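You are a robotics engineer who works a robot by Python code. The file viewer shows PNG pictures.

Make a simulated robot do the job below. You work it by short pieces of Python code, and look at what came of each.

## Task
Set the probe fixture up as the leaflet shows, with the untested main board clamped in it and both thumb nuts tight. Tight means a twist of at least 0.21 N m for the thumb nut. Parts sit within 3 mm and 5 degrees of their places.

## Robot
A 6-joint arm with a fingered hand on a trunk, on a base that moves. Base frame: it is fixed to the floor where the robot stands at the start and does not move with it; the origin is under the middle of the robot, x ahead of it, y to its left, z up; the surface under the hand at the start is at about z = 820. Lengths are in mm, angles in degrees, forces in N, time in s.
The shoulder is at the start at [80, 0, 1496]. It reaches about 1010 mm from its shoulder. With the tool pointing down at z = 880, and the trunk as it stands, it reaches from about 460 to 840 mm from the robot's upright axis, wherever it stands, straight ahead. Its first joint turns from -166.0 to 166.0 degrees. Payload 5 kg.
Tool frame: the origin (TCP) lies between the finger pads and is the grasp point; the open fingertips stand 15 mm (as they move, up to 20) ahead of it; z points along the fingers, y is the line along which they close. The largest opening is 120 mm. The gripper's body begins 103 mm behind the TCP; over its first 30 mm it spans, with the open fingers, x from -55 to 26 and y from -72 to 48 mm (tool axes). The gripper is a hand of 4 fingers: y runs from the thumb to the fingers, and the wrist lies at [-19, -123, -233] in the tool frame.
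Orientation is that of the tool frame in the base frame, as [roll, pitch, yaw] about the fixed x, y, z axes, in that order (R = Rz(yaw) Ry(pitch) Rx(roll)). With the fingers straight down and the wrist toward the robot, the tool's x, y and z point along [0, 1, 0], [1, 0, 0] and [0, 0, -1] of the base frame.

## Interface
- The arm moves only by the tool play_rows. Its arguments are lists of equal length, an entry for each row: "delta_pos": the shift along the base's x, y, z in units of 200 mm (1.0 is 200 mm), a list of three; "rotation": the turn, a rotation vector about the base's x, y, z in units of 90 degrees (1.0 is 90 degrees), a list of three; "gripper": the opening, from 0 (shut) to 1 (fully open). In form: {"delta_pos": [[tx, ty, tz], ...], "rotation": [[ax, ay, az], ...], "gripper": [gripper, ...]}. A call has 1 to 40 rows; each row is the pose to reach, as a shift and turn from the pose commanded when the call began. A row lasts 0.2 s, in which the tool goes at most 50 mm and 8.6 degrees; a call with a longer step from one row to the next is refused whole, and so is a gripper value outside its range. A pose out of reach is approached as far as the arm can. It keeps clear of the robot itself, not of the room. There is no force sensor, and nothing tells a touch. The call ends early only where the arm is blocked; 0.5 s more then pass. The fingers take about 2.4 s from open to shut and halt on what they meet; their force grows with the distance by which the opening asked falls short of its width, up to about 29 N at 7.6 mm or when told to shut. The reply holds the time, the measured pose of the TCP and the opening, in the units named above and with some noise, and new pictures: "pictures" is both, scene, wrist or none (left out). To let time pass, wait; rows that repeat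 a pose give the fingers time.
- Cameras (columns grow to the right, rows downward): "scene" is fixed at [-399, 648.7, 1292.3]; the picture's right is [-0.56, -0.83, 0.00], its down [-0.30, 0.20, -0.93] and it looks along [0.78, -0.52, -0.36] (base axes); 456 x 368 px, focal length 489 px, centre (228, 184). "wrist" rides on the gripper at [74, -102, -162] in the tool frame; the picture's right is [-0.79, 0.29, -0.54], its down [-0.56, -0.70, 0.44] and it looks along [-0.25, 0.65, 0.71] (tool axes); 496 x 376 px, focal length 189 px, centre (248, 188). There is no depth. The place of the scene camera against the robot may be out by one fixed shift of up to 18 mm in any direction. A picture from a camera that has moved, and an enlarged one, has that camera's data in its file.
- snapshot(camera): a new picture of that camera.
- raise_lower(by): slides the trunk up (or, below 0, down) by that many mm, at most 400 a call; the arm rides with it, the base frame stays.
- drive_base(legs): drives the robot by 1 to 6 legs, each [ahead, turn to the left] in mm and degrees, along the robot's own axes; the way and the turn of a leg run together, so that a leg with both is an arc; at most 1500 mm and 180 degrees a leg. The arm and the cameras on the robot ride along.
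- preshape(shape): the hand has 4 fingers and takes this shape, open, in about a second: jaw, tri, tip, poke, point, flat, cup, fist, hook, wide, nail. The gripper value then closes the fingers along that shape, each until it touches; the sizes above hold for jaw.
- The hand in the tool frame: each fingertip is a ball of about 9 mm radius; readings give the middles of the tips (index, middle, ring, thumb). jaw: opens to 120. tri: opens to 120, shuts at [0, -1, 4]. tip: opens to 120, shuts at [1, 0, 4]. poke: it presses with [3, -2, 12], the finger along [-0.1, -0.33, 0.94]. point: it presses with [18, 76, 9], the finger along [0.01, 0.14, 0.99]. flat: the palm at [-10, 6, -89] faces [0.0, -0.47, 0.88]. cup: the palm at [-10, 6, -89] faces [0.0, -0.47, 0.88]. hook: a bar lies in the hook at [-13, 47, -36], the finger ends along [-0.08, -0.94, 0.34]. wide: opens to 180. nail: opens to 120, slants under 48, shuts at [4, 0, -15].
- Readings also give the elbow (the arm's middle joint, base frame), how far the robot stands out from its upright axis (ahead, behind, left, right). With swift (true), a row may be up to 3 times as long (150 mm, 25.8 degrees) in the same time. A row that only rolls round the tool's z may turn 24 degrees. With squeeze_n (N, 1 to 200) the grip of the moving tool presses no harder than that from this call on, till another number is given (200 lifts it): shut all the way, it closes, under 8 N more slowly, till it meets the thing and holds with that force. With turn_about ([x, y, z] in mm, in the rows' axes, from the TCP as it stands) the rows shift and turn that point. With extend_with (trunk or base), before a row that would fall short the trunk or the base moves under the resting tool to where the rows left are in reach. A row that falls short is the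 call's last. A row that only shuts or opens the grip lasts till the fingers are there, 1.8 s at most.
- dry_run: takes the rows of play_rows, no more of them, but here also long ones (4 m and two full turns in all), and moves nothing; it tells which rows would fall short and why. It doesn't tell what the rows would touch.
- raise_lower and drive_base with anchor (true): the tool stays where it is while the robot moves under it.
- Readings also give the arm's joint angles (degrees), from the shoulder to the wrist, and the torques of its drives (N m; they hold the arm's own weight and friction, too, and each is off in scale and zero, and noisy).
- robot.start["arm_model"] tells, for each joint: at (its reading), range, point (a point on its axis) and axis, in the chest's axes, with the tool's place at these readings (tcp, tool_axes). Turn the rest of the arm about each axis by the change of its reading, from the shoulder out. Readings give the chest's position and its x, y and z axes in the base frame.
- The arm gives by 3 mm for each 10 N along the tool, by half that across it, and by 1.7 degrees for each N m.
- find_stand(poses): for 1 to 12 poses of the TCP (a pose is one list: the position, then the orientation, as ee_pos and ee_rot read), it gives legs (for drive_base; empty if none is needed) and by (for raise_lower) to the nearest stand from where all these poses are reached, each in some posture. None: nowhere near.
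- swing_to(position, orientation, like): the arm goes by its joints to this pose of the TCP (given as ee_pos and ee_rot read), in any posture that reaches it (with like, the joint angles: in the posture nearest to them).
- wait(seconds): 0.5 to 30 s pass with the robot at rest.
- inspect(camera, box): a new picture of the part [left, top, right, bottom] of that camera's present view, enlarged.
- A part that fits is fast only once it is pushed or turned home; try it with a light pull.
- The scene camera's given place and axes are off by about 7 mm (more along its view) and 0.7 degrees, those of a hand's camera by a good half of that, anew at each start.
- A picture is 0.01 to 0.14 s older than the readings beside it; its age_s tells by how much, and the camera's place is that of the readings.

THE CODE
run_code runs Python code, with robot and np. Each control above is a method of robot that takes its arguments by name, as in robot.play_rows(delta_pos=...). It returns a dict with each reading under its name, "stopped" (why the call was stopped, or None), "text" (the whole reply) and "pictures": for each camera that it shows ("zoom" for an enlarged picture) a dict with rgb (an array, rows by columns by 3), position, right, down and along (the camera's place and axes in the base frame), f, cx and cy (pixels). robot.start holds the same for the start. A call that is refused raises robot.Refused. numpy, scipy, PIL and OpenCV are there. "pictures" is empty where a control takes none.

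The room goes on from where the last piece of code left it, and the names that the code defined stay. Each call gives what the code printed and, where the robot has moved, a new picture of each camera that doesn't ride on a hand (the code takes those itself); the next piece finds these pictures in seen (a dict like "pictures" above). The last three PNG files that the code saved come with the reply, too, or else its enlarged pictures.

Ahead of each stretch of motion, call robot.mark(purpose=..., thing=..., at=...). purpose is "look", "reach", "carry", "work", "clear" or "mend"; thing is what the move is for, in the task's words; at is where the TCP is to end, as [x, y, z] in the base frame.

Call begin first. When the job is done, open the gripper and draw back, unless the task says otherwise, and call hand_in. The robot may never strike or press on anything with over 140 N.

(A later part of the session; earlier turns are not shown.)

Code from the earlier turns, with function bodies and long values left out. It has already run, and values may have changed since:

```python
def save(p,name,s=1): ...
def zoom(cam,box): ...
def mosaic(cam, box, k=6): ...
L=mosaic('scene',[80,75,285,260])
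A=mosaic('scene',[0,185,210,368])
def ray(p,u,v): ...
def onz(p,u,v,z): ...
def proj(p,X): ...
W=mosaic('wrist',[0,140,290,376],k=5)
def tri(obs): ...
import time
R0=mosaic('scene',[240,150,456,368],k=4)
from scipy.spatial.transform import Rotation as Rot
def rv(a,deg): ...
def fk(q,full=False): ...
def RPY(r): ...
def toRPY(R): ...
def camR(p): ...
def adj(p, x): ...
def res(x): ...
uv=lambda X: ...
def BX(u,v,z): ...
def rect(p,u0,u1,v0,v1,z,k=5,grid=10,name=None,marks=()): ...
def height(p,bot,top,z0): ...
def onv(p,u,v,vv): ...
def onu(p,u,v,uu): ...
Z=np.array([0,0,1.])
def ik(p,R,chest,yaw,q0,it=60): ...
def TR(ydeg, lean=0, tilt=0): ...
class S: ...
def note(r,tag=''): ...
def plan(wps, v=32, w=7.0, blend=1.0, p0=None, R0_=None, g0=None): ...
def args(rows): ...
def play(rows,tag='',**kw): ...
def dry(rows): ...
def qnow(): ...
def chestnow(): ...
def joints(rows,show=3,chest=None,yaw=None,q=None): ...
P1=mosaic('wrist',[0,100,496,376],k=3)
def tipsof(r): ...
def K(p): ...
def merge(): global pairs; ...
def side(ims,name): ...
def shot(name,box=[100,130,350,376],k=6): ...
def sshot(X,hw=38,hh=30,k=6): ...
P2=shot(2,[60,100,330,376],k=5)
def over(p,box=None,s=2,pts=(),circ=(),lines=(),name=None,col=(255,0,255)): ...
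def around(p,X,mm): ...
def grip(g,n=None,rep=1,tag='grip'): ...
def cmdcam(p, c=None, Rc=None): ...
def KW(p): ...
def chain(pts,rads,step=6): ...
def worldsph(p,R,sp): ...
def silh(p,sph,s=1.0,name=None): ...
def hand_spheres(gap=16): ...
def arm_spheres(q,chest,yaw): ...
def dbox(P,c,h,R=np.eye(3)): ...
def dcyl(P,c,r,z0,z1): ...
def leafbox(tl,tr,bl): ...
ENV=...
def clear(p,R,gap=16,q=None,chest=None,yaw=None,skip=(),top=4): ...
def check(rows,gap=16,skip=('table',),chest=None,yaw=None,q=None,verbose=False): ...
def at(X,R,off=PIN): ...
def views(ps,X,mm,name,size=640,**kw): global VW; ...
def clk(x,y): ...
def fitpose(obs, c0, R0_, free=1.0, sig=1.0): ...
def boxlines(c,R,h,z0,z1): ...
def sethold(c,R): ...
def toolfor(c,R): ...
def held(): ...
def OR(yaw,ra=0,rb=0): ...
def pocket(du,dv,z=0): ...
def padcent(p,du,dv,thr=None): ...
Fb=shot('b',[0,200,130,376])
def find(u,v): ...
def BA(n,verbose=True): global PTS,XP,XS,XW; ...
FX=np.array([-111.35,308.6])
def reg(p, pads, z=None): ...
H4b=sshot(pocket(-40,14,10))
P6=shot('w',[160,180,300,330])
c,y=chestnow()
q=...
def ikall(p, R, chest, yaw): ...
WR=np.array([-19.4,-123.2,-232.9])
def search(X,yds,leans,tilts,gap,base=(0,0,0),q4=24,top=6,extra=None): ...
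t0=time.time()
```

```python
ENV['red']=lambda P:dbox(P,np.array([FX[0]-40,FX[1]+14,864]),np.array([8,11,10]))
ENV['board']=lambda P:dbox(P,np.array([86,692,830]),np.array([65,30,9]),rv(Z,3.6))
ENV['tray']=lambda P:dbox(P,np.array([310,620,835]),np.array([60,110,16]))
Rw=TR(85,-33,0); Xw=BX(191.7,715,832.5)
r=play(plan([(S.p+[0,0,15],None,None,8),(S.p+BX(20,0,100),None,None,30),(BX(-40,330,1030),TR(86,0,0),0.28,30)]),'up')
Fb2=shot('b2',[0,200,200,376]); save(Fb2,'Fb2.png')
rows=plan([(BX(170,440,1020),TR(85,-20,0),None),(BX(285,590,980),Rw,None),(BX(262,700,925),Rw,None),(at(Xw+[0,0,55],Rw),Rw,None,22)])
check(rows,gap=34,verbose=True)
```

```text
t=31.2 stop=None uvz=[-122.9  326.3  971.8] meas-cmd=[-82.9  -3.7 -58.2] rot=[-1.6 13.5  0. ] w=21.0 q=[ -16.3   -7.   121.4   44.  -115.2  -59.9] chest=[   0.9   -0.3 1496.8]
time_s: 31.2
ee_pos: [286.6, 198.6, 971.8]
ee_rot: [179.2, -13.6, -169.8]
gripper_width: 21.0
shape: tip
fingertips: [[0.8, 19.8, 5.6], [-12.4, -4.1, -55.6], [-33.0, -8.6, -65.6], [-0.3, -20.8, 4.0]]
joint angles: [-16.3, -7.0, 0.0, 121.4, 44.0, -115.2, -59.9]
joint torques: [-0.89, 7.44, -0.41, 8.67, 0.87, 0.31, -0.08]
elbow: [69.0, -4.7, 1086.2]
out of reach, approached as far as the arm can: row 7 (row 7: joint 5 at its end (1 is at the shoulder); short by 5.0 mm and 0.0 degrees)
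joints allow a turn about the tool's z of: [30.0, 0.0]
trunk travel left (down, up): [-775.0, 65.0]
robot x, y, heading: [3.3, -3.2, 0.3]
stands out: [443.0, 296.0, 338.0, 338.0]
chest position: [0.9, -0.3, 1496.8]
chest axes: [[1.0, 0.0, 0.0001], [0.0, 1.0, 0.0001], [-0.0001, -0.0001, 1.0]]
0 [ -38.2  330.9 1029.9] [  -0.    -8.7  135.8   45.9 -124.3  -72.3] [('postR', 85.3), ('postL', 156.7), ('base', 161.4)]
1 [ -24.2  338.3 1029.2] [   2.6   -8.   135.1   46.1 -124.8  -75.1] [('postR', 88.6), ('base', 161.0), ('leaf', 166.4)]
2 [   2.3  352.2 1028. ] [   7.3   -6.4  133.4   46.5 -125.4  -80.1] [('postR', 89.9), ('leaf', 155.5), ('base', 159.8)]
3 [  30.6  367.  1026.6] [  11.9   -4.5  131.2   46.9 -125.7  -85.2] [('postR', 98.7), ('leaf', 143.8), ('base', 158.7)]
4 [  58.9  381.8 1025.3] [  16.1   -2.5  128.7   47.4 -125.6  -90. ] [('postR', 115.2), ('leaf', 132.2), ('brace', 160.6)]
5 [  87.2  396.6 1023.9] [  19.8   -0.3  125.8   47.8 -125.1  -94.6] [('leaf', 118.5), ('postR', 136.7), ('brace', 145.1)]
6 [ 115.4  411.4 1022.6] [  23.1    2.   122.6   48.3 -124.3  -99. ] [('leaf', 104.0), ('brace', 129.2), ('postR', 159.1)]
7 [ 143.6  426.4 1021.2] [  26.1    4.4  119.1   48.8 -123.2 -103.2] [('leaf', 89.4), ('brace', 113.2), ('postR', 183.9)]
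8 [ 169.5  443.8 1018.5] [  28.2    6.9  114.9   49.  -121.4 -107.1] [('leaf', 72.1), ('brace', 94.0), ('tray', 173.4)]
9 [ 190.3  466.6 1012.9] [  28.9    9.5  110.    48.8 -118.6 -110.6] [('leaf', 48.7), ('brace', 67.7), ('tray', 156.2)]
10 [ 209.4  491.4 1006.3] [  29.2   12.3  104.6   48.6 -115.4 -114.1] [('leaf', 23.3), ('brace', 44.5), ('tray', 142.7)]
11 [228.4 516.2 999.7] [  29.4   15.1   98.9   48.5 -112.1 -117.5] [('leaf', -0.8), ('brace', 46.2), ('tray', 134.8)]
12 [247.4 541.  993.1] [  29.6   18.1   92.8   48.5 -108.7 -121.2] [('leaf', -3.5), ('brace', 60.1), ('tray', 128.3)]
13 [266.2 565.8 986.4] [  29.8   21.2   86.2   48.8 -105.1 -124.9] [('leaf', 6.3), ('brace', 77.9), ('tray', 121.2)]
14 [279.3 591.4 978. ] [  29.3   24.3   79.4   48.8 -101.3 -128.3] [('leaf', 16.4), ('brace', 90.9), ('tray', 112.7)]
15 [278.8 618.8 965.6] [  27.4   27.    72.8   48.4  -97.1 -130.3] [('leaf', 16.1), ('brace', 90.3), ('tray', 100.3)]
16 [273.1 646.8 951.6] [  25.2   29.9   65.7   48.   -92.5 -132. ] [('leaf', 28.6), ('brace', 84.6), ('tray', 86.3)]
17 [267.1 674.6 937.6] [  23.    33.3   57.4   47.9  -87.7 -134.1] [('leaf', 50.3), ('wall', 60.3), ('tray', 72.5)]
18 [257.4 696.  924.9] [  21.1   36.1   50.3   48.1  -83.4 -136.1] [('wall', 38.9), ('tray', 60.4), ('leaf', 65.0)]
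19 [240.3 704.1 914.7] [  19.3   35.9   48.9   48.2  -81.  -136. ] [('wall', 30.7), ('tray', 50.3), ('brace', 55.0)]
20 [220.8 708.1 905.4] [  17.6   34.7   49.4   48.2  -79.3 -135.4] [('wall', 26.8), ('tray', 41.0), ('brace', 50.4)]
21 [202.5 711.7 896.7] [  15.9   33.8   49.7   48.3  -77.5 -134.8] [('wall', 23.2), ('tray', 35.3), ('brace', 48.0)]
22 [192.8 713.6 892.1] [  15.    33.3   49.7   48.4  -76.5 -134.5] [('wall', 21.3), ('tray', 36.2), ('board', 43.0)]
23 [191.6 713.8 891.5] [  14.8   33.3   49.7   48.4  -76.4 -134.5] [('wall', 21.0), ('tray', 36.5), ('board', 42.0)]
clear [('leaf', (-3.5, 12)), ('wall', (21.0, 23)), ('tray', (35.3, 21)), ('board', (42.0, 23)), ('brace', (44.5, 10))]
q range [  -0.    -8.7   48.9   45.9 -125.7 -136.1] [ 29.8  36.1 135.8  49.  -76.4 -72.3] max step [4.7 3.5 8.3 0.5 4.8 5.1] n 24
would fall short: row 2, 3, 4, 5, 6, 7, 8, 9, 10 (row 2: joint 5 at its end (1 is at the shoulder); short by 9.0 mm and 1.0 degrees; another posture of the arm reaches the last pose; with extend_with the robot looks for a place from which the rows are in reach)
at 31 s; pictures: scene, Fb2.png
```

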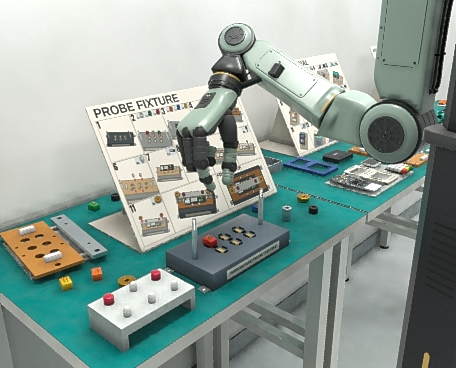

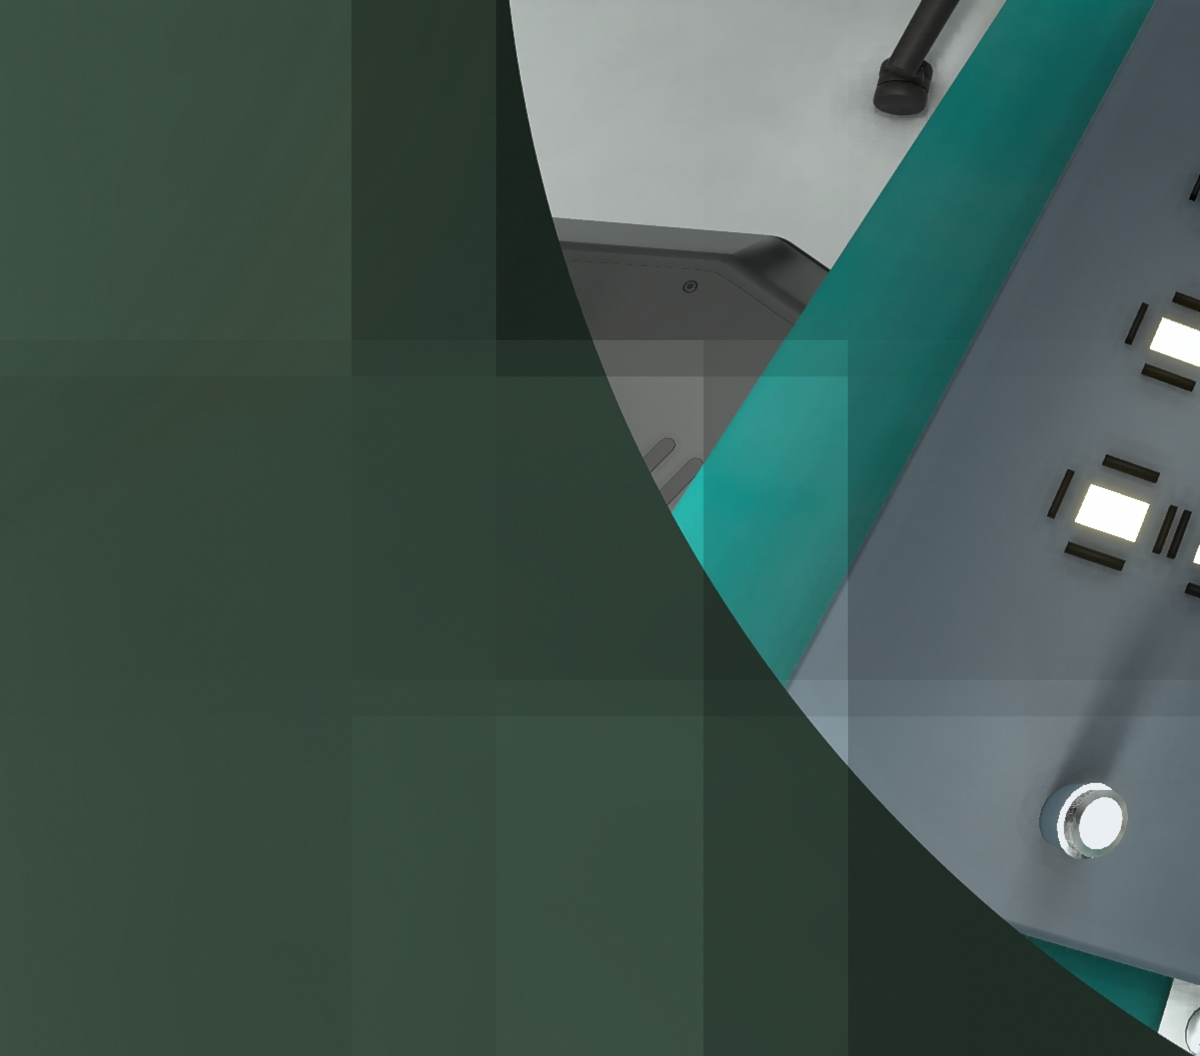

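```python
def sync(setit=True):
    acc=[]
    for k in range(10):
        d=(k-4.5)*0.1
        o=robot.dry_run(delta_pos=[[d/200]*3],rotation=[[0,0,0]],gripper=[S.g])
        acc.append(np.array(o['fingertips at the last pose, as now bent (base frame)'])-d)
    Wt=np.mean(acc,0); Tt=np.array(S.last['fingertips'])
    Rr,rs=Rot.align_vectors(Wt-Wt.mean(0),Tt-Tt.mean(0)); R=Rr.as_matrix(); p=Wt.mean(0)-R@Tt.mean(0)
    print('cmd est',uv(p),'vs S',np.round(uv(p-S.p),2).tolist(),np.round(np.degrees(Rot.from_matrix(R@S.R.T).as_rotvec()),2).tolist(),'vs meas',uv(p-np.array(S.last['ee_pos'])),np.degrees(Rot.from_matrix(R@RPY(S.last['ee_rot']).T).as_rotvec()),'rms',round(rs,2))
    if setit: S.p,S.R=p,R
Sold=(S.p.copy(),S.R.copy())
sync(); S.g=21/120
Fb2['st']=(S.p.copy(),S.R.copy(),S.last)
q=KW(Fb2)
for z in (150,200,250,300): print(z,[onz(q,*c,z) for c in [(553,217),(778,236),(830,270)]])
```

```text
cmd est [-123.6  326.   971.7] vs S [-83.59, -3.95, -58.34] [-1.66, 13.42, 0.35] vs meas [-0.7 -0.3 -0.1] [-0.  -0.1  0.3] rms 0.64
150 [array([-220.8,  213.2,  150. ]), array([-91.5, 289.3, 150. ]), array([-42.2, 291. , 150. ])]
200 [array([-195.9,  206.9,  200. ]), array([-73.2, 279.2, 200. ]), array([-26.3, 280.9, 200. ])]
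250 [array([-171.1,  200.7,  250. ]), array([-54.8, 269.1, 250. ]), array([-10.4, 270.7, 250. ])]
300 [array([-146.3,  194.4,  300. ]), array([-36.5, 259. , 300. ]), array([  5.5, 260.5, 300. ])]
at 31 s; pictures: scene
```

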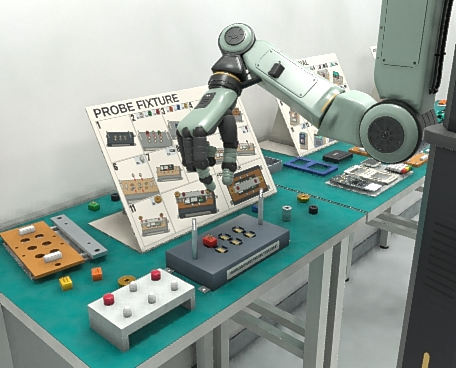

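```python
def go(wps,tag='',gap=16,minc=3,run=True,skip=('table',),sq=None,**kw):
    rows=plan(wps,**kw); c,y=chestnow(); qs=joints(rows,0,c,y); worst={}
    for i,((p,R,g),qq) in enumerate(zip(rows,qs)):
        for k,v in clear(p,R,max(gap,g*120),qq,c,y,skip,top=30):
            if k not in worst or v<worst[k][0]: worst[k]=(v,i)
    ws=sorted(worst.items(),key=lambda kv:kv[1][0])
    k=max(1,int(np.ceil(len(rows)/40))); txt=robot.dry_run(**args(rows[::-1][::k][::-1]))['text'].split('\n')[0]
    ok=txt.startswith('every row') and ws[0][1][0]>=minc
    print(tag,'n',len(rows),'clear',ws[:4],'| q',qs.min(0),qs.max(0),'|',txt[:230])
    if not(ok and run):
        if run: print('NOT RUN')
        return None
    r=play(rows,tag,**({} if sq is None else dict(squeeze_n=sq)))
    if 'short' in r['text'] or r['stopped']: sync()
    return r
wp=[(BX(20,370,985),TR(55,0,0),0.28),(BX(200,430,975),TR(45,-15,0),None),(BX(295,540,950),TR(66,-28,0),None),(BX(280,660,925),Rw,None),(BX(235,708,905),Rw,None,25),(at(Xw+[0,0,55],Rw),Rw,None,20)]
go(wp,gap=34,run=False)
```

```text
n 28 clear [('leaf', (8.9, 14)), ('wall', (21.0, 27)), ('tray', (33.8, 25)), ('postR', (38.4, 3))] | q [ -16.2  -12.8   47.8   37.5 -115.  -136.9] [ 32.5  35.7 130.8  48.4 -76.4 -60.3] | every row is in reach
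at 31 s; pictures: scene
```

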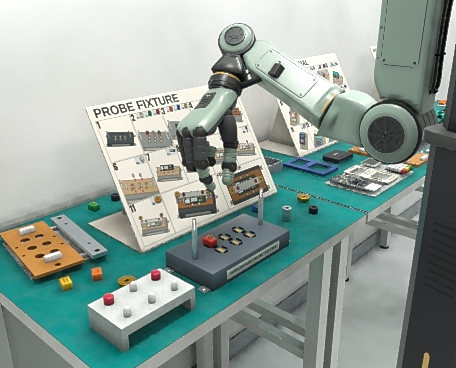

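```python
robot.mark(purpose='reach',thing='white probe block',at=at(Xw,Rw).tolist())
wp=[(BX(20,365,985),TR(55,0,0),0.28),(BX(215,400,975),TR(45,-15,0),None),(BX(312,520,950),TR(66,-28,0),None),(BX(285,660,920),Rw,None),(BX(240,700,900),Rw,None,25)]
r=go(wp,'to white',gap=34,minc=20)
P7=shot('w7',[130,90,360,330]); save(P7,'P7.png')
F=mosaic('wrist',[0,0,496,376],k=2); save(F,'F.png')
```

```text
to white n 27 clear [('leaf', (30.0, 19)), ('wall', (34.9, 26)), ('tray', (35.6, 26)), ('postR', (37.1, 3))] | q [ -16.2  -13.5   46.5   38.3 -115.  -138.1] [ 36.6  35.9 131.5  48.5 -79.5 -60.3] | every row is in reach
t=36.8 stop=None uvz=[239.6 700.3 899.7] meas-cmd=[-0.4  0.3 -0.3] rot=[ 0.1  0.1 -0.3] w=31.5 q=[  19.5   35.9   46.4   48.5  -79.3 -137.7] chest=[   1.1   -0.3 1496.8]
at 37 s; pictures: scene, P7.png, F.png
```

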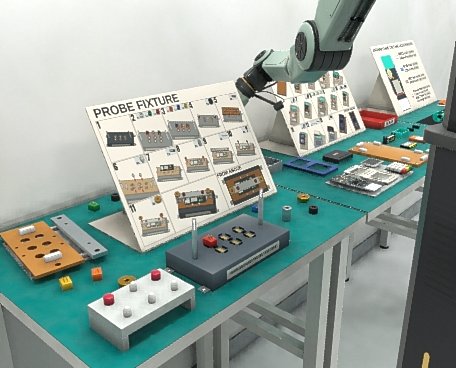

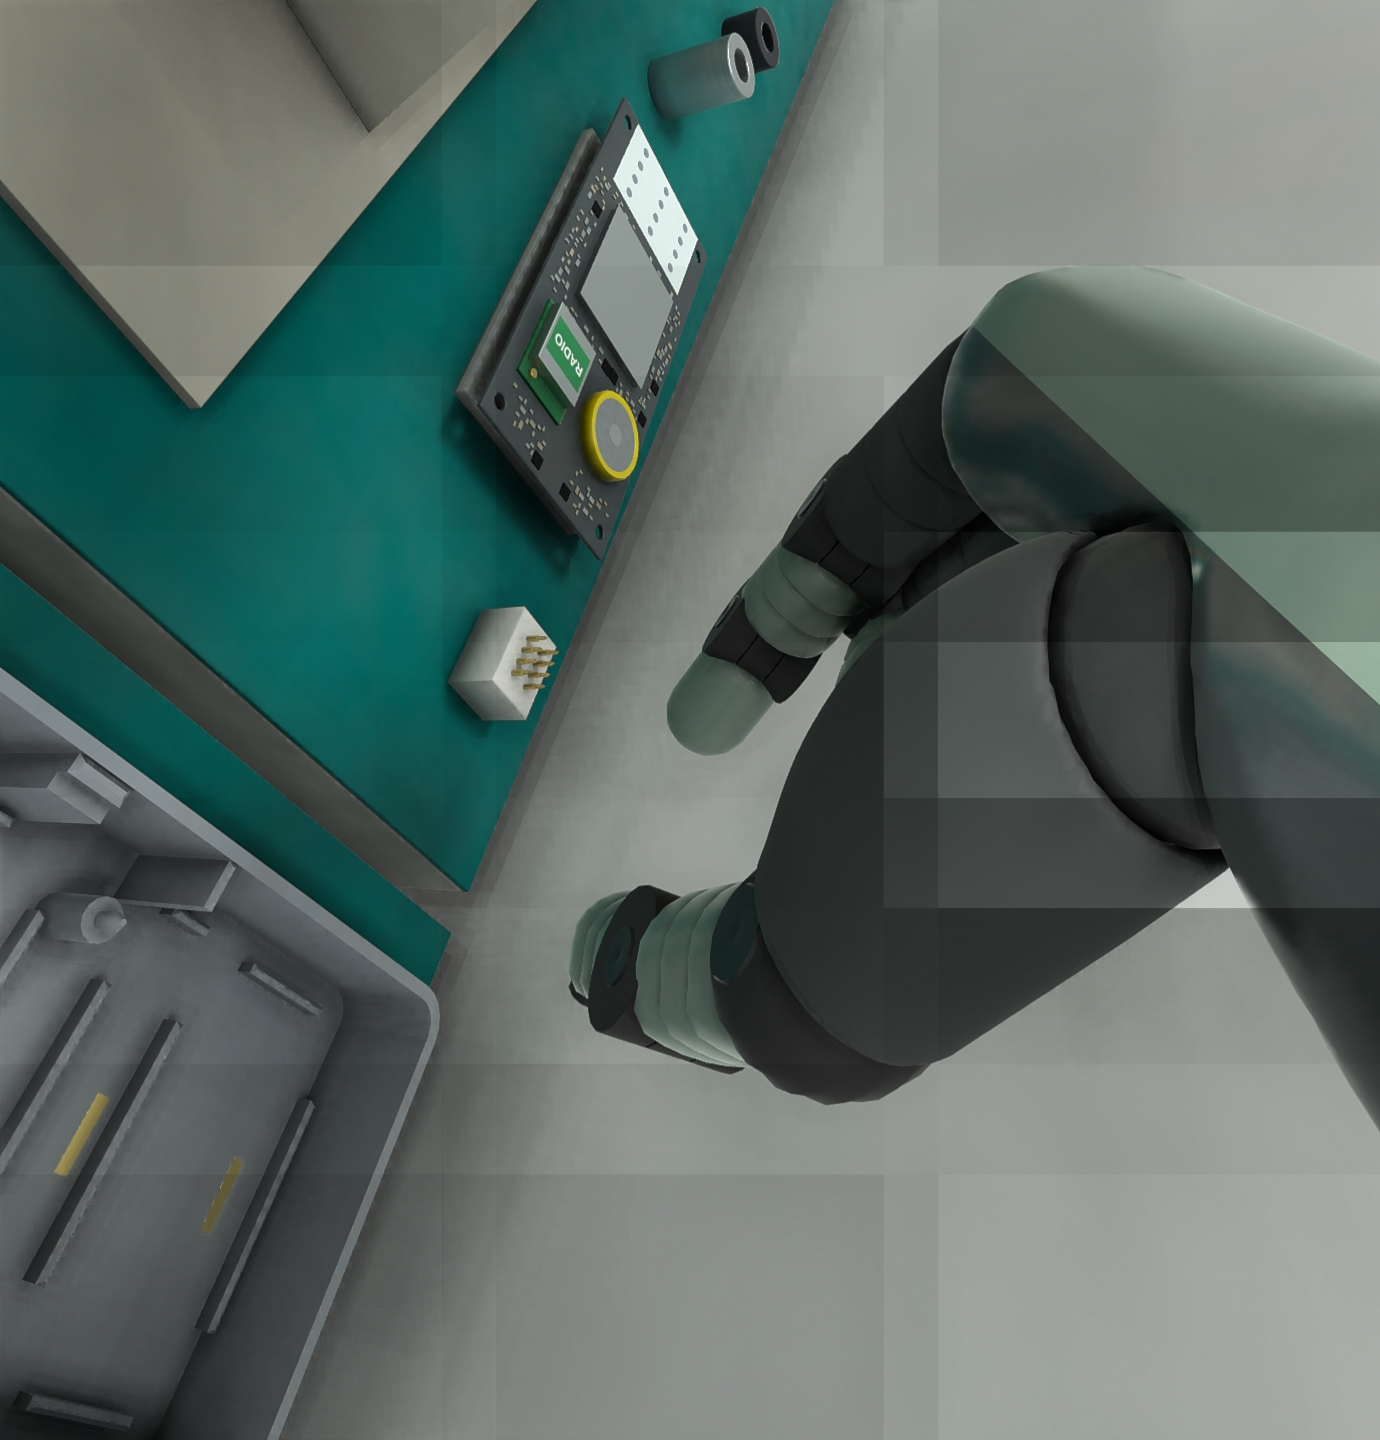

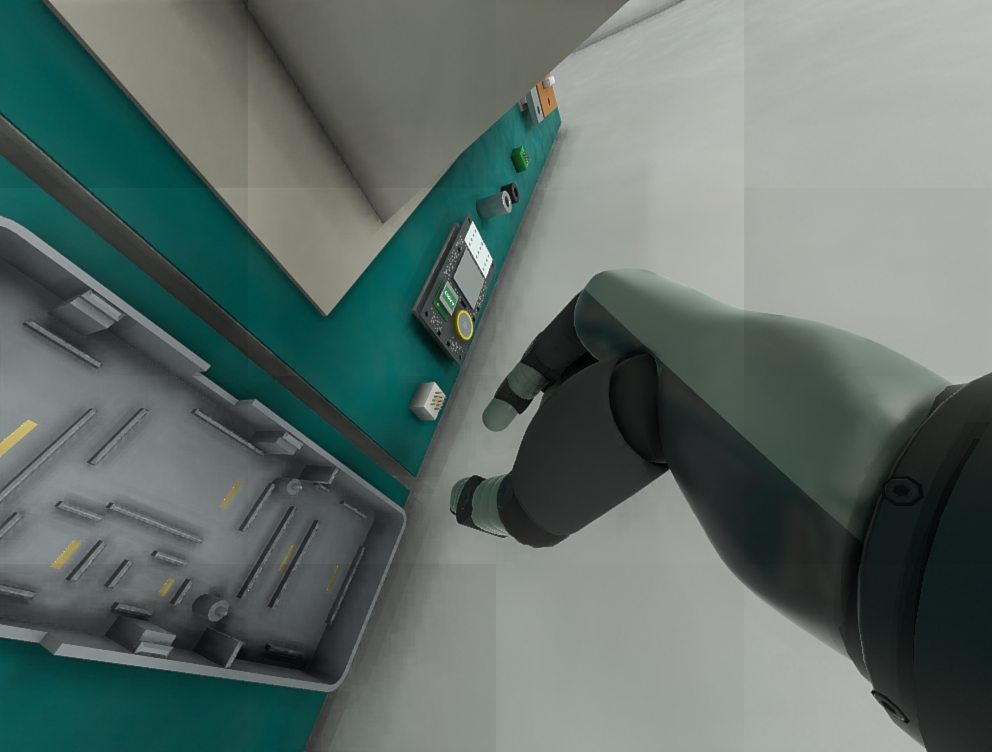

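```python
q=KW(P7); w=K(W)
def wpix(u,v): return tuple(proj(w,BX(u,v,834)))
for n,a,b in [('hole FR',(500,401),wpix(146.0,671.2)),('hole BR',(599,532),wpix(142.7,721.2)),('hole BL',(698,257),wpix(27,713.7)),('white TL-near',(492,680),wpix(202.8,706.8)),('white far-left',(558,655),wpix(180.5,723)),('white near-left',(524,607),wpix(180.5,706.8)),('white far-right',(525,720),wpix(202.8,723)),('cell',(615,434),wpix(120.7,709.3)),('sleeve',(741,65),(711,387)),('black',(767,37),(562,314)),('table corner',(468,890),(1184,443))]:
    X,e=tri([(q,*a),(w,*b)]); print(n,np.round(uv(X),1).tolist(),e)
for n,c,z in [('foot corner',(197,408),821),('brace',(368,131),824),('rest FR',(456,392),821),('rest FL',(586,131),824),('rest BR',(571,535),822),('tray',(435,1000),850),('tray',(0,670),850),('edge',(836,0),820.3),('edge',(468,890),820.3)]: print(n,uv(onz(q,*c,z)))
side([rect(q,170,215,695,740,833.6,k=12,grid=5),rect(q,170,215,695,740,820.5,k=12,grid=5)],'r.png')
rect(q,10,170,640,740,832,k=7,name='r3.png')
```

```text
hole FR [146.3, 671.3, 832.6] [0.4, 0.4]
hole BR [143.0, 721.5, 832.7] [0.3, 0.3]
hole BL [26.9, 713.4, 832.8] [0.8, 0.8]
white TL-near [203.2, 707.2, 833.1] [0.0, 0.0]
white far-left [181.7, 724.6, 832.2] [0.8, 0.8]
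white near-left [181.1, 707.3, 832.6] [0.1, 0.1]
white far-right [203.3, 723.5, 832.7] [0.1, 0.1]
cell [119.6, 707.6, 836.9] [0.5, 0.5]
sleeve [-25.9, 678.9, 849.1] [1.3, 1.3]
black [-95.3, 698.0, 833.6] [1.0, 1.0]
table corner [238.7, 742.9, 819.0] [0.3, 0.3]
foot corner [204.3 619.8 821. ]
brace [123.1 610.  824. ]
rest FR [145.1 666.9 821. ]
rest FL [ 39.9 657.3 824. ]
rest BR [141.5 722.6 822. ]
tray [275.6 712.2 850. ]
tray [275.1 608.2 850. ]
edge [-229.2  739.4  820.3]
edge [239.4 741.9 820.3]
at 37 s; pictures: r.png, r3.png
```

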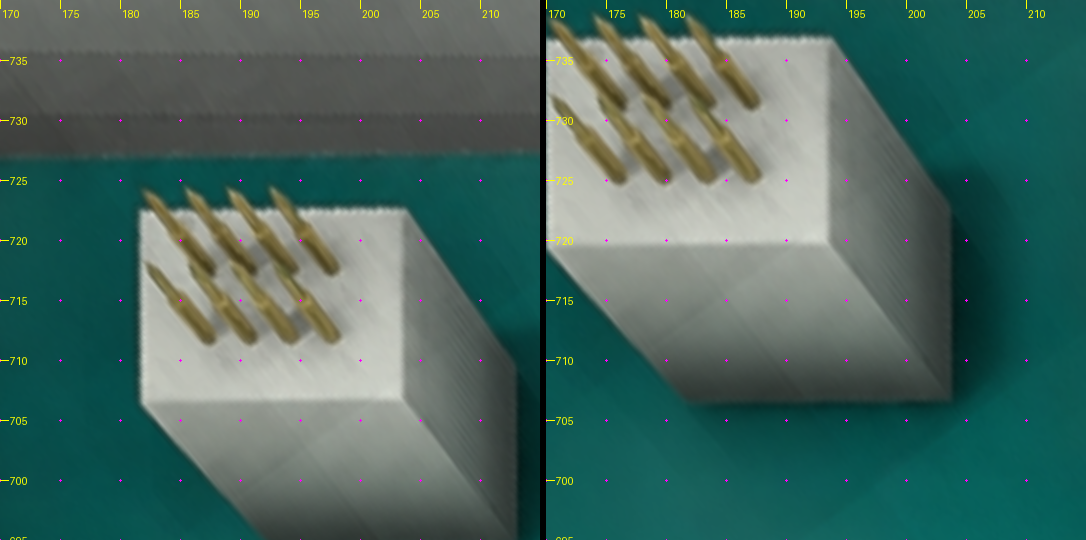

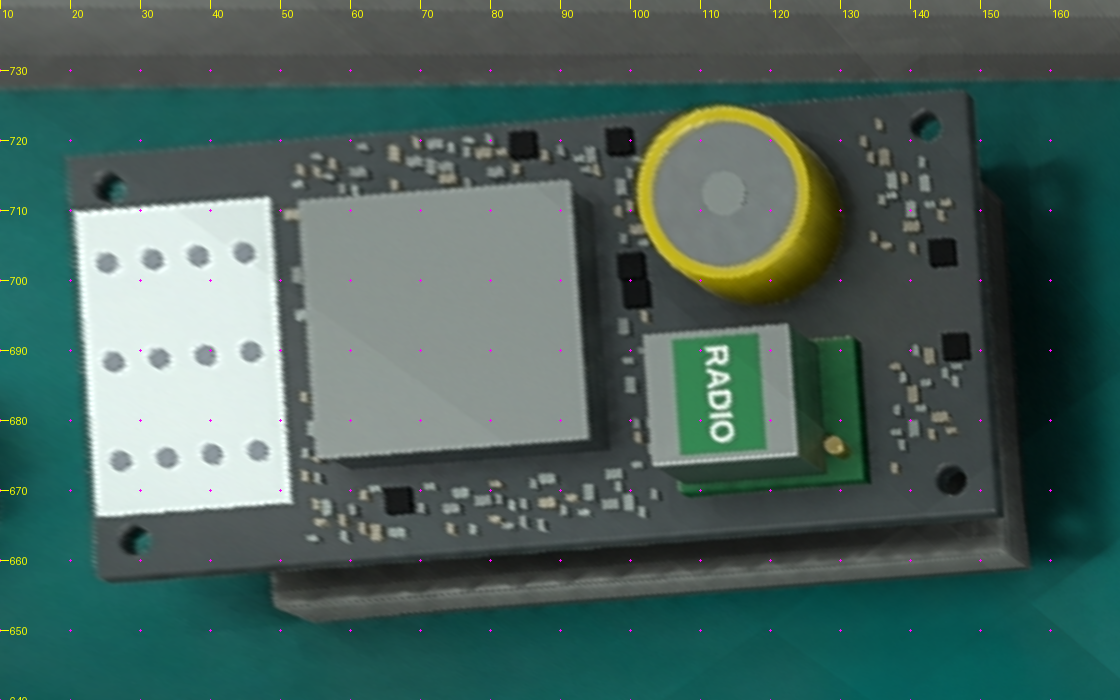

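```python
ENV['board']=lambda P:np.minimum(dbox(P,np.array([85.5,692,827]),np.array([65,30,6]),rv(Z,4.1)),dbox(P,np.array([95,693,830]),np.array([38,28,7.5]),rv(Z,4.1)))
ENV['tray']=lambda P:dbox(P,np.array([325,610,837]),np.array([55,110,18]))
Xw=BX(193,714.7,832.2); Rw=TR(86,-33,0)
r=go([(at(Xw+[0,0,45],Rw),Rw,None,20),(at(Xw+[0,0,16],Rw),None,None,10)],'over white',gap=32)
P8=shot('w8',[180,170,310,300]); q=KW(P8); T=np.array(r['fingertips'])@S.R.T+S.p
side([views([q],S.p-[0,0,12],38,'v.png',circ=[(T[0],9),(T[3],10)],lines=boxlines(BX(192.5,714.7,820.2),OR(0),(11,8),0,13)),rect(q,165,220,690,740,833.2,k=12,grid=5)],'v.png')
```

```text
over white n 9 clear [('board', (15.2, 8)), ('wall', (21.8, 5)), ('tray', (28.8, 1)), ('brace', (36.6, 8))] | q [  15.1   34.8   34.8   48.5  -79.5 -143.6] [  19.4   37.6   46.6   50.7  -70.5 -137.7] | every row is in reach
t=38.8 stop=None uvz=[192.4 714.8 852.2] meas-cmd=[-0.5  1.2 -0. ] rot=[ 0.1  0.1 -0.5] w=31.5 q=[  15.    37.6   35.1   50.7  -70.4 -142.9] chest=[   1.2   -0.2 1496.8]
at 39 s; pictures: scene, v.png
```

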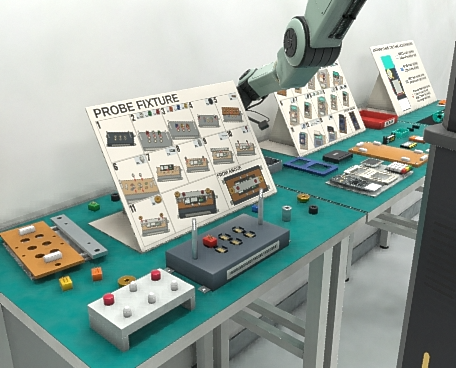

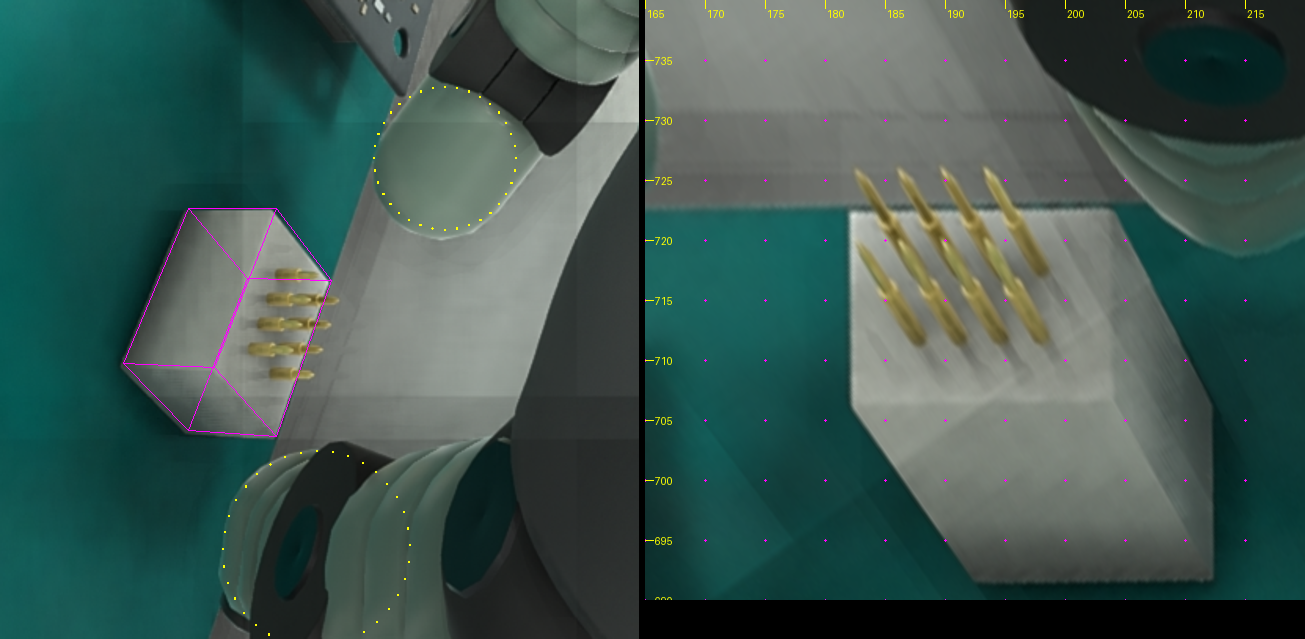

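```python
Xw=BX(193,714.6,832.0)
r=go([(at(Xw,Rw),None,None,6)],'down white',gap=32,minc=0,skip=('table',))
print(r['fingertips'])
P8=shot('w8',[180,170,310,300]); q=KW(P8); T=np.array(r['fingertips'])@S.R.T+S.p
views([q],S.p-[0,0,5],42,'v.png',size=800,circ=[(T[0],9),(T[3],10)],lines=boxlines(BX(192.8,714.6,820.2),OR(0),(11,8),0,13))
```

```text
down white n 6 clear [('board', (2.7, 5)), ('wall', (21.8, 0)), ('tray', (26.5, 5)), ('brace', (31.6, 5))] | q [  15.1   37.6   25.5   50.7  -70.5 -148.8] [  15.1   40.8   34.7   52.6  -66.7 -143.7] | every row is in reach
t=40.2 stop=None uvz=[192.5 713.6 835.5] meas-cmd=[-0.4  0.2 -0.5] rot=[ 0.2  0.1 -0.5] w=31.6 q=[  15.1   40.7   25.9   52.6  -66.7 -148.1] chest=[   0.8   -0.1 1496.8]
[[1.1, 26.4, 4.8], [-12.4, -4.1, -55.6], [-33.0, -8.6, -65.6], [-0.5, -27.3, 4.0]]
at 40 s; pictures: scene, v.png
```

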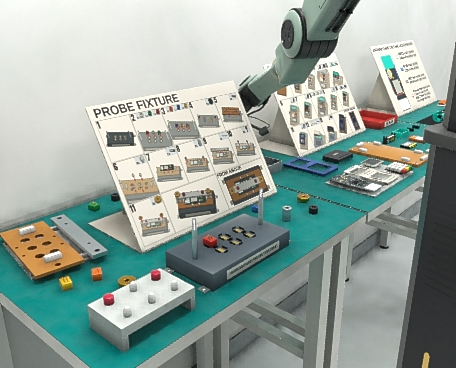

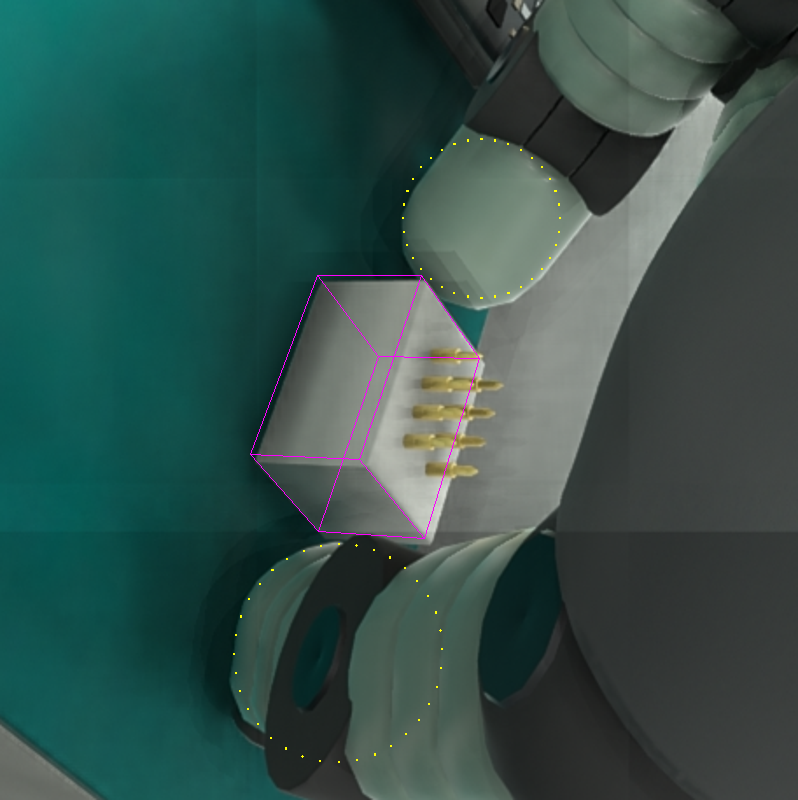

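```python
r=grip(0,6)
robot.mark(purpose='carry',thing='white probe block',at=pocket(0,14,16).tolist())
r=go([(S.p+[0,0,12],None,None,6),(S.p+BX(15,-6,60),None,None,16)],'lift white',gap=22,minc=0); print(r['fingertips'])
P8=shot('w8',[180,170,310,300]); q=KW(P8); T=np.array(r['fingertips'])@S.R.T+S.p
views([q],S.p-[0,0,8],30,'v.png',size=800,circ=[(T[0],9),(T[3],10)],lines=boxlines(BX(192.8+15,714.6-6,880.2),OR(0),(11,8),0,13))
P9=shot('w9',[120,40,300,240]); save(P9,'P9.png')
```

```text
t=40.9 stop=None uvz=[192.9 714.5 837.1] meas-cmd=[0.  1.1 1.1] rot=[ 0.2  0.1 -0.5] w=14.7 q=[  15.1   40.7   26.    52.6  -66.8 -148. ] chest=[   0.7   -0.  1496.8]
[[1.0, 19.0, 5.5], [-12.4, -4.1, -55.6], [-33.0, -8.6, -65.6], [-0.7, -20.1, 3.7]]
lift white n 9 clear [('board', (6.2, 0)), ('wall', (21.9, 0)), ('tray', (30.3, 0)), ('brace', (31.7, 0))] | q [  15.1   34.3   25.1   48.4  -78.5 -148.9] [  16.6   41.    48.6   52.6  -66.6 -136.4] | every row is in reach
t=43.0 stop=None uvz=[207.1 708.2 896.9] meas-cmd=[-0.8  0.8  0.9] rot=[ 0.1  0.1 -0.5] w=14.1 q=[  16.6   34.2   49.    48.4  -78.4 -135.6] chest=[   1.3   -0.2 1496.8]
[[1.9, 18.0, 5.9], [-11.2, -3.8, -63.9], [-32.8, -7.0, -72.6], [-0.1, -19.0, 4.2]]
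at 43 s; pictures: scene, v.png, P9.png
```

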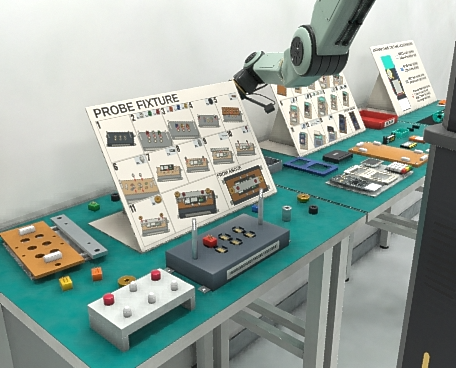

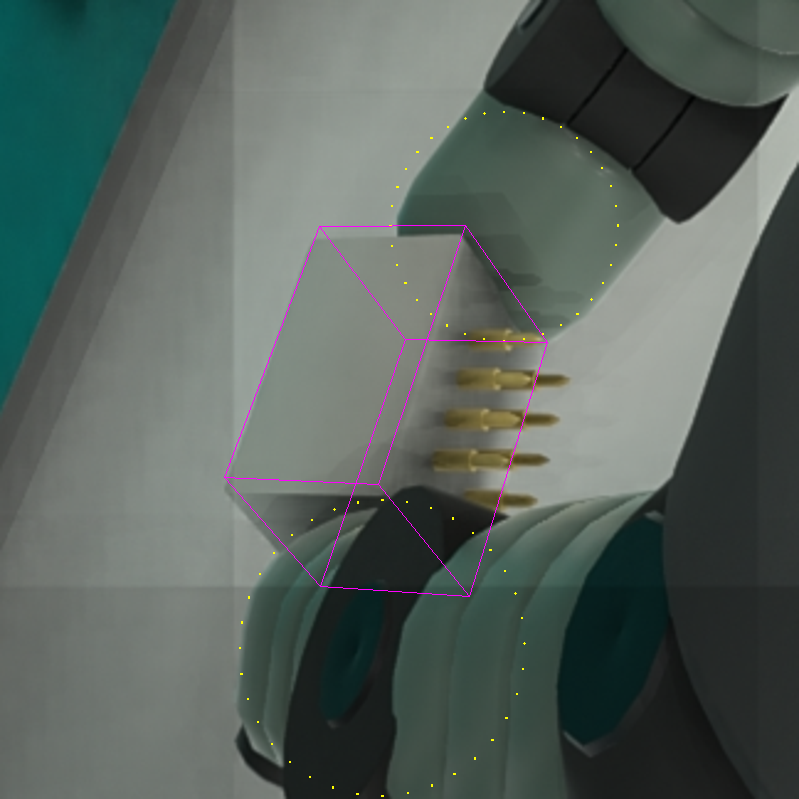

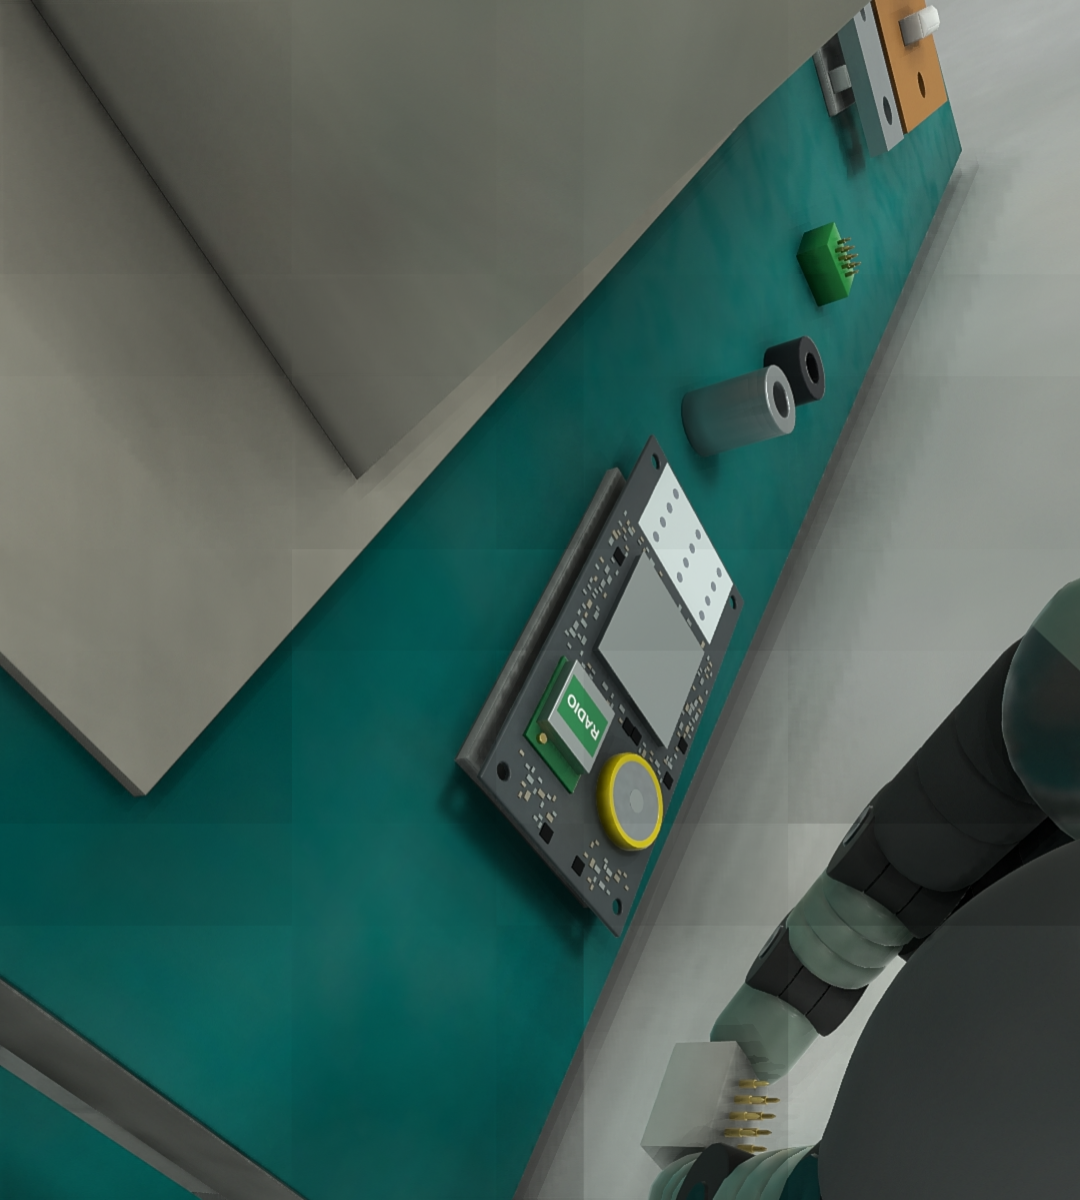

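```python
sethold(BX(192.8+15.6,714.6-6.5,880.2),OR(0))
pt,Rp=toolfor(pocket(0,14,10),OR(-90))
wp=[(BX(285,665,920),None,None),(BX(312,520,950),TR(66,-28,0),None),(BX(215,415,975),TR(42,-20,0),None),(BX(60,430,985),TR(20,-25,0),None),(BX(-50,400,980),Rp,None),(pt+[0,0,75],Rp,None),(pt,Rp,None,16)]
r=go(wp,'carry white',gap=22,minc=8)
PADS=[(-40,-14),(0,-14),(40,-14),(40,14),(0,14)]
if r:
    H4=sshot(pocket(0,14,10)); P6=shot('w',[150,140,330,330]); save(P6,'P6.png')
    c,R=held(); views([K(H4),KW(P6)],c+[0,0,3],26,'v.png',lines=boxlines(c,R,(11,8),0,13))
```

```text
carry white n 32 clear [('base', (11.6, 31)), ('red', (19.0, 31)), ('postL', (28.5, 31)), ('wall', (28.8, 0))] | q [ -76.8  -22.8   49.   -50.8 -110.1 -138.1] [ 35.9  34.2 135.7  48.4 -70.2  47.2] | would fall short: row 16, 17, 18, 19, 20, 21, 22, 23, 24, 25, 26, 27, 28, 29, 30, 31, 32 (row 16: the arm would meet the robot's body; short by 6.0 mm and 1.0 degrees; another posture of the arm reaches the last pose; with extend_
NOT RUN
at 43 s; pictures: scene
```

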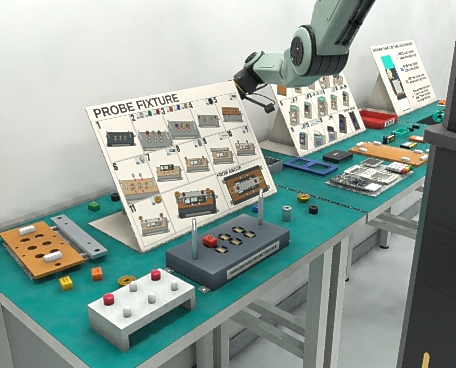

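```python
wp=[(BX(285,665,920),None,None),(BX(312,520,950),TR(66,-28,0),None),(BX(215,415,975),TR(45,-12,0),None),(BX(40,410,975),TR(38,0,0),None),(BX(-80,400,970),TR(10,-18,0),None),(pt+BX(0,15,70),Rp,None),(pt+[0,0,20],Rp,None,20),(pt,Rp,None,12)]
rows=plan(wp); check(rows,22,verbose=True)
```

```text
0 [209.5 706.6 896.5] [  16.8   34.1   49.    48.4  -78.7 -136.3] [('wall', 28.8), ('tray', 42.7), ('brace', 45.9)]
1 [222.5 699.4 900.5] [  18.2   34.1   49.8   48.3  -80.3 -136.7] [('wall', 35.9), ('tray', 37.8), ('brace', 43.8)]
2 [247.3 685.8 908.3] [  20.9   34.2   50.8   48.2  -83.1 -137.6] [('tray', 39.8), ('wall', 49.5), ('leaf', 59.3)]
3 [272.2 669.8 916.4] [  23.8   34.2   52.3   48.   -86.  -138.1] [('tray', 47.9), ('leaf', 58.7), ('wall', 65.3)]
4 [287.3 646.5 923.6] [  26.1   31.3   58.8   47.6  -88.7 -135.2] [('leaf', 48.4), ('tray', 54.3), ('wall', 87.0)]
5 [294.  616.9 929.9] [  28.3   26.6   68.    47.1  -91.1 -129.9] [('leaf', 33.8), ('tray', 60.7), ('brace', 101.3)]
6 [299.6 586.5 936.2] [  30.5   22.3   76.2   46.5  -93.  -125.1] [('leaf', 29.3), ('tray', 67.0), ('brace', 103.9)]
7 [305.2 556.2 942.5] [  32.9   18.6   83.2   45.9  -94.7 -120.9] [('leaf', 34.9), ('tray', 73.2), ('brace', 106.8)]
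8 [306.9 527.  948.7] [  35.    15.1   89.7   45.3  -96.3 -116.5] [('leaf', 43.2), ('tray', 79.4), ('brace', 106.5)]
9 [294.4 501.7 954.4] [  35.7   11.5   96.3   44.2  -97.9 -110.2] [('leaf', 39.6), ('tray', 85.1), ('brace', 93.8)]
10 [273.9 478.8 959.8] [  35.5    7.8  102.8   42.9  -99.5 -102.9] [('leaf', 34.1), ('brace', 78.6), ('tray', 91.9)]
11 [252.8 455.9 965.3] [  35.3    4.2  108.8   41.5 -101.   -95.8] [('leaf', 36.9), ('brace', 70.6), ('tray', 105.8)]
12 [231.5 433.6 970.6] [  34.9    0.9  114.3   40.1 -102.5  -89.1] [('leaf', 49.6), ('brace', 69.3), ('tray', 124.9)]
13 [207.  418.  974.2] [  33.6   -2.1  118.7   38.9 -103.3  -83. ] [('leaf', 63.5), ('brace', 85.2), ('tray', 145.0)]
14 [177. 414. 975.] [  30.4   -4.6  121.6   37.9 -102.8  -77.7] [('leaf', 67.4), ('brace', 88.9), ('tray', 163.5)]
15 [145.5 413.  975. ] [  26.4   -6.8  123.9   36.8 -101.7  -72.4] [('leaf', 68.4), ('brace', 89.2), ('base', 177.1)]
16 [114.  412.1 975. ] [  22.    -8.9  125.8   35.6 -100.2  -66.9] [('leaf', 69.0), ('brace', 89.5), ('base', 155.7)]
17 [ 82.5 411.2 975. ] [ 17.2 -10.7 127.4  34.3 -98.6 -61.1] [('leaf', 69.0), ('brace', 89.3), ('postR', 134.2)]
18 [ 51.7 410.2 974.9] [ 11.8 -12.6 129.1  32.3 -96.  -54.9] [('leaf', 69.5), ('brace', 89.1), ('postR', 111.0)]
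19 [ 24.  408.6 974.3] [  4.5 -16.  132.   26.8 -90.1 -47.2] [('leaf', 71.5), ('brace', 91.8), ('postR', 92.6)]
20 [ -1.1 406.6 973.3] [ -6.2 -19.8 134.8  16.4 -82.2 -35.8] [('leaf', 71.8), ('postR', 78.3), ('brace', 93.5)]
21 [-26.1 404.5 972.2] [-19.5 -22.1 136.    2.4 -76.9 -20.3] [('postR', 69.7), ('leaf', 72.2), ('brace', 89.3)]
22 [-50.9 402.4 971.2] [-33.8 -22.  135.3 -13.  -77.2  -3. ] [('postR', 69.8), ('leaf', 73.0), ('brace', 89.6)]
23 [-73.6 397.3 969.2] [-46.7 -20.  133.  -26.6 -82.5  11.7] [('postR', 75.0), ('leaf', 76.0), ('brace', 92.5)]
24 [-88.7 382.2 964.2] [-57.5 -18.  129.8 -37.  -90.3  22.2] [('postR', 74.1), ('leaf', 86.1), ('base', 96.3)]
25 [-99.7 361.8 957.5] [-66.3 -15.5 125.6 -44.6 -99.1  29.7] [('postR', 73.4), ('red', 82.5), ('postL', 88.5)]
26 [-108.7  343.6  948.7] [ -72.4  -13.1  120.8  -49.1 -106.    35. ] [('red', 69.6), ('postL', 70.0), ('postR', 77.3)]
27 [-111.8  333.4  933.4] [ -74.9  -12.7  117.3  -49.9 -107.5   38.8] [('red', 54.3), ('postL', 57.4), ('base', 65.1)]
28 [-112.   327.7  914.9] [ -76.   -13.4  114.7  -49.2 -106.3   42.1] [('red', 38.9), ('base', 46.6), ('postL', 47.4)]
29 [-112.   323.9  898.4] [ -76.7  -13.8  112.3  -48.6 -104.9   44.7] [('red', 28.1), ('base', 30.1), ('postL', 38.7)]
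30 [-112.   323.1  886.4] [ -76.8  -13.8  110.3  -48.2 -103.7   46.4] [('base', 18.1), ('red', 21.9), ('postL', 32.2)]
31 [-112.   323.1  880.6] [ -76.8  -13.8  109.4  -48.1 -103.    47.1] [('base', 12.3), ('red', 19.4), ('postL', 28.9)]
32 [-112.   323.1  879.9] [ -76.8  -13.8  109.2  -48.  -103.    47.2] [('base', 11.6), ('red', 19.0), ('postL', 28.5)]
clear [('base', (11.6, 32)), ('red', (19.0, 32)), ('postL', (28.5, 32)), ('wall', (28.8, 0)), ('leaf', (29.3, 6))]
q range [ -76.8  -22.1   49.   -49.9 -107.5 -138.1] [ 35.7  34.2 136.   48.4 -76.9  47.2] max step [14.2  4.7  9.3 15.4  8.8 17.3] n 33
would fall short: row 21, 22, 23, 24, 25, 26, 27, 28, 29, 30, 31, 32, 33 (row 21: the arm would meet the robot's body; short by 16.0 mm and 4.0 degrees; another posture of the arm reaches the last pose; with extend_with the robot looks for a place from which the rows are in reach)
at 43 s; pictures: scene
```

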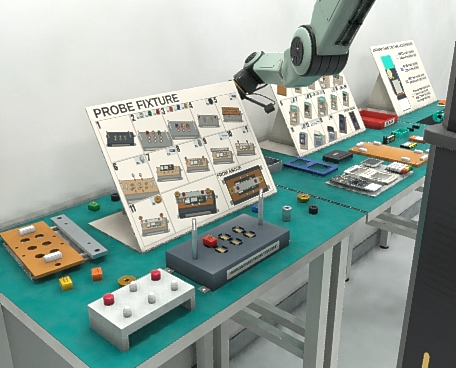

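```python
wp=[(BX(285,665,920),None,None),(BX(312,520,950),TR(66,-28,0),None),(BX(215,415,975),TR(48,-12,0),None),(BX(30,428,985),TR(44,0,0),None),(BX(-105,428,985),TR(28,-6,0),None,26),(BX(-122,370,970),TR(4,-27,0),None,24),(pt+BX(0,3,55),Rp,None,24),(pt,Rp,None,14)]
r=go(wp,'carry white',gap=22,minc=8)
if r:
    H4=sshot(pocket(0,14,10)); P6=shot('w',[150,140,330,330]); save(P6,'P6.png')
    c,R=held(); views([K(H4),KW(P6)],c+[0,0,3],26,'v.png',lines=boxlines(c,R,(11,8),0,13))
```

```text
carry white n 37 clear [('base', (11.6, 36)), ('red', (19.0, 36)), ('postL', (28.5, 36)), ('wall', (28.8, 0))] | q [ -76.8  -16.9   49.   -49.7 -107.6 -138.1] [ 35.7  34.3 133.7  48.4 -78.8  47.2] | every row is in reach
t=50.9 stop=None uvz=[-112.5  323.   879. ] meas-cmd=[-0.5 -0.1 -0.9] rot=[ 0.3 -0.3 -0.2] w=16.3 q=[ -76.6  -13.9  109.4  -48.2 -102.7   47.4] chest=[   1.1   -0.  1496.8]
at 51 s; pictures: scene, P6.png, v.png
```

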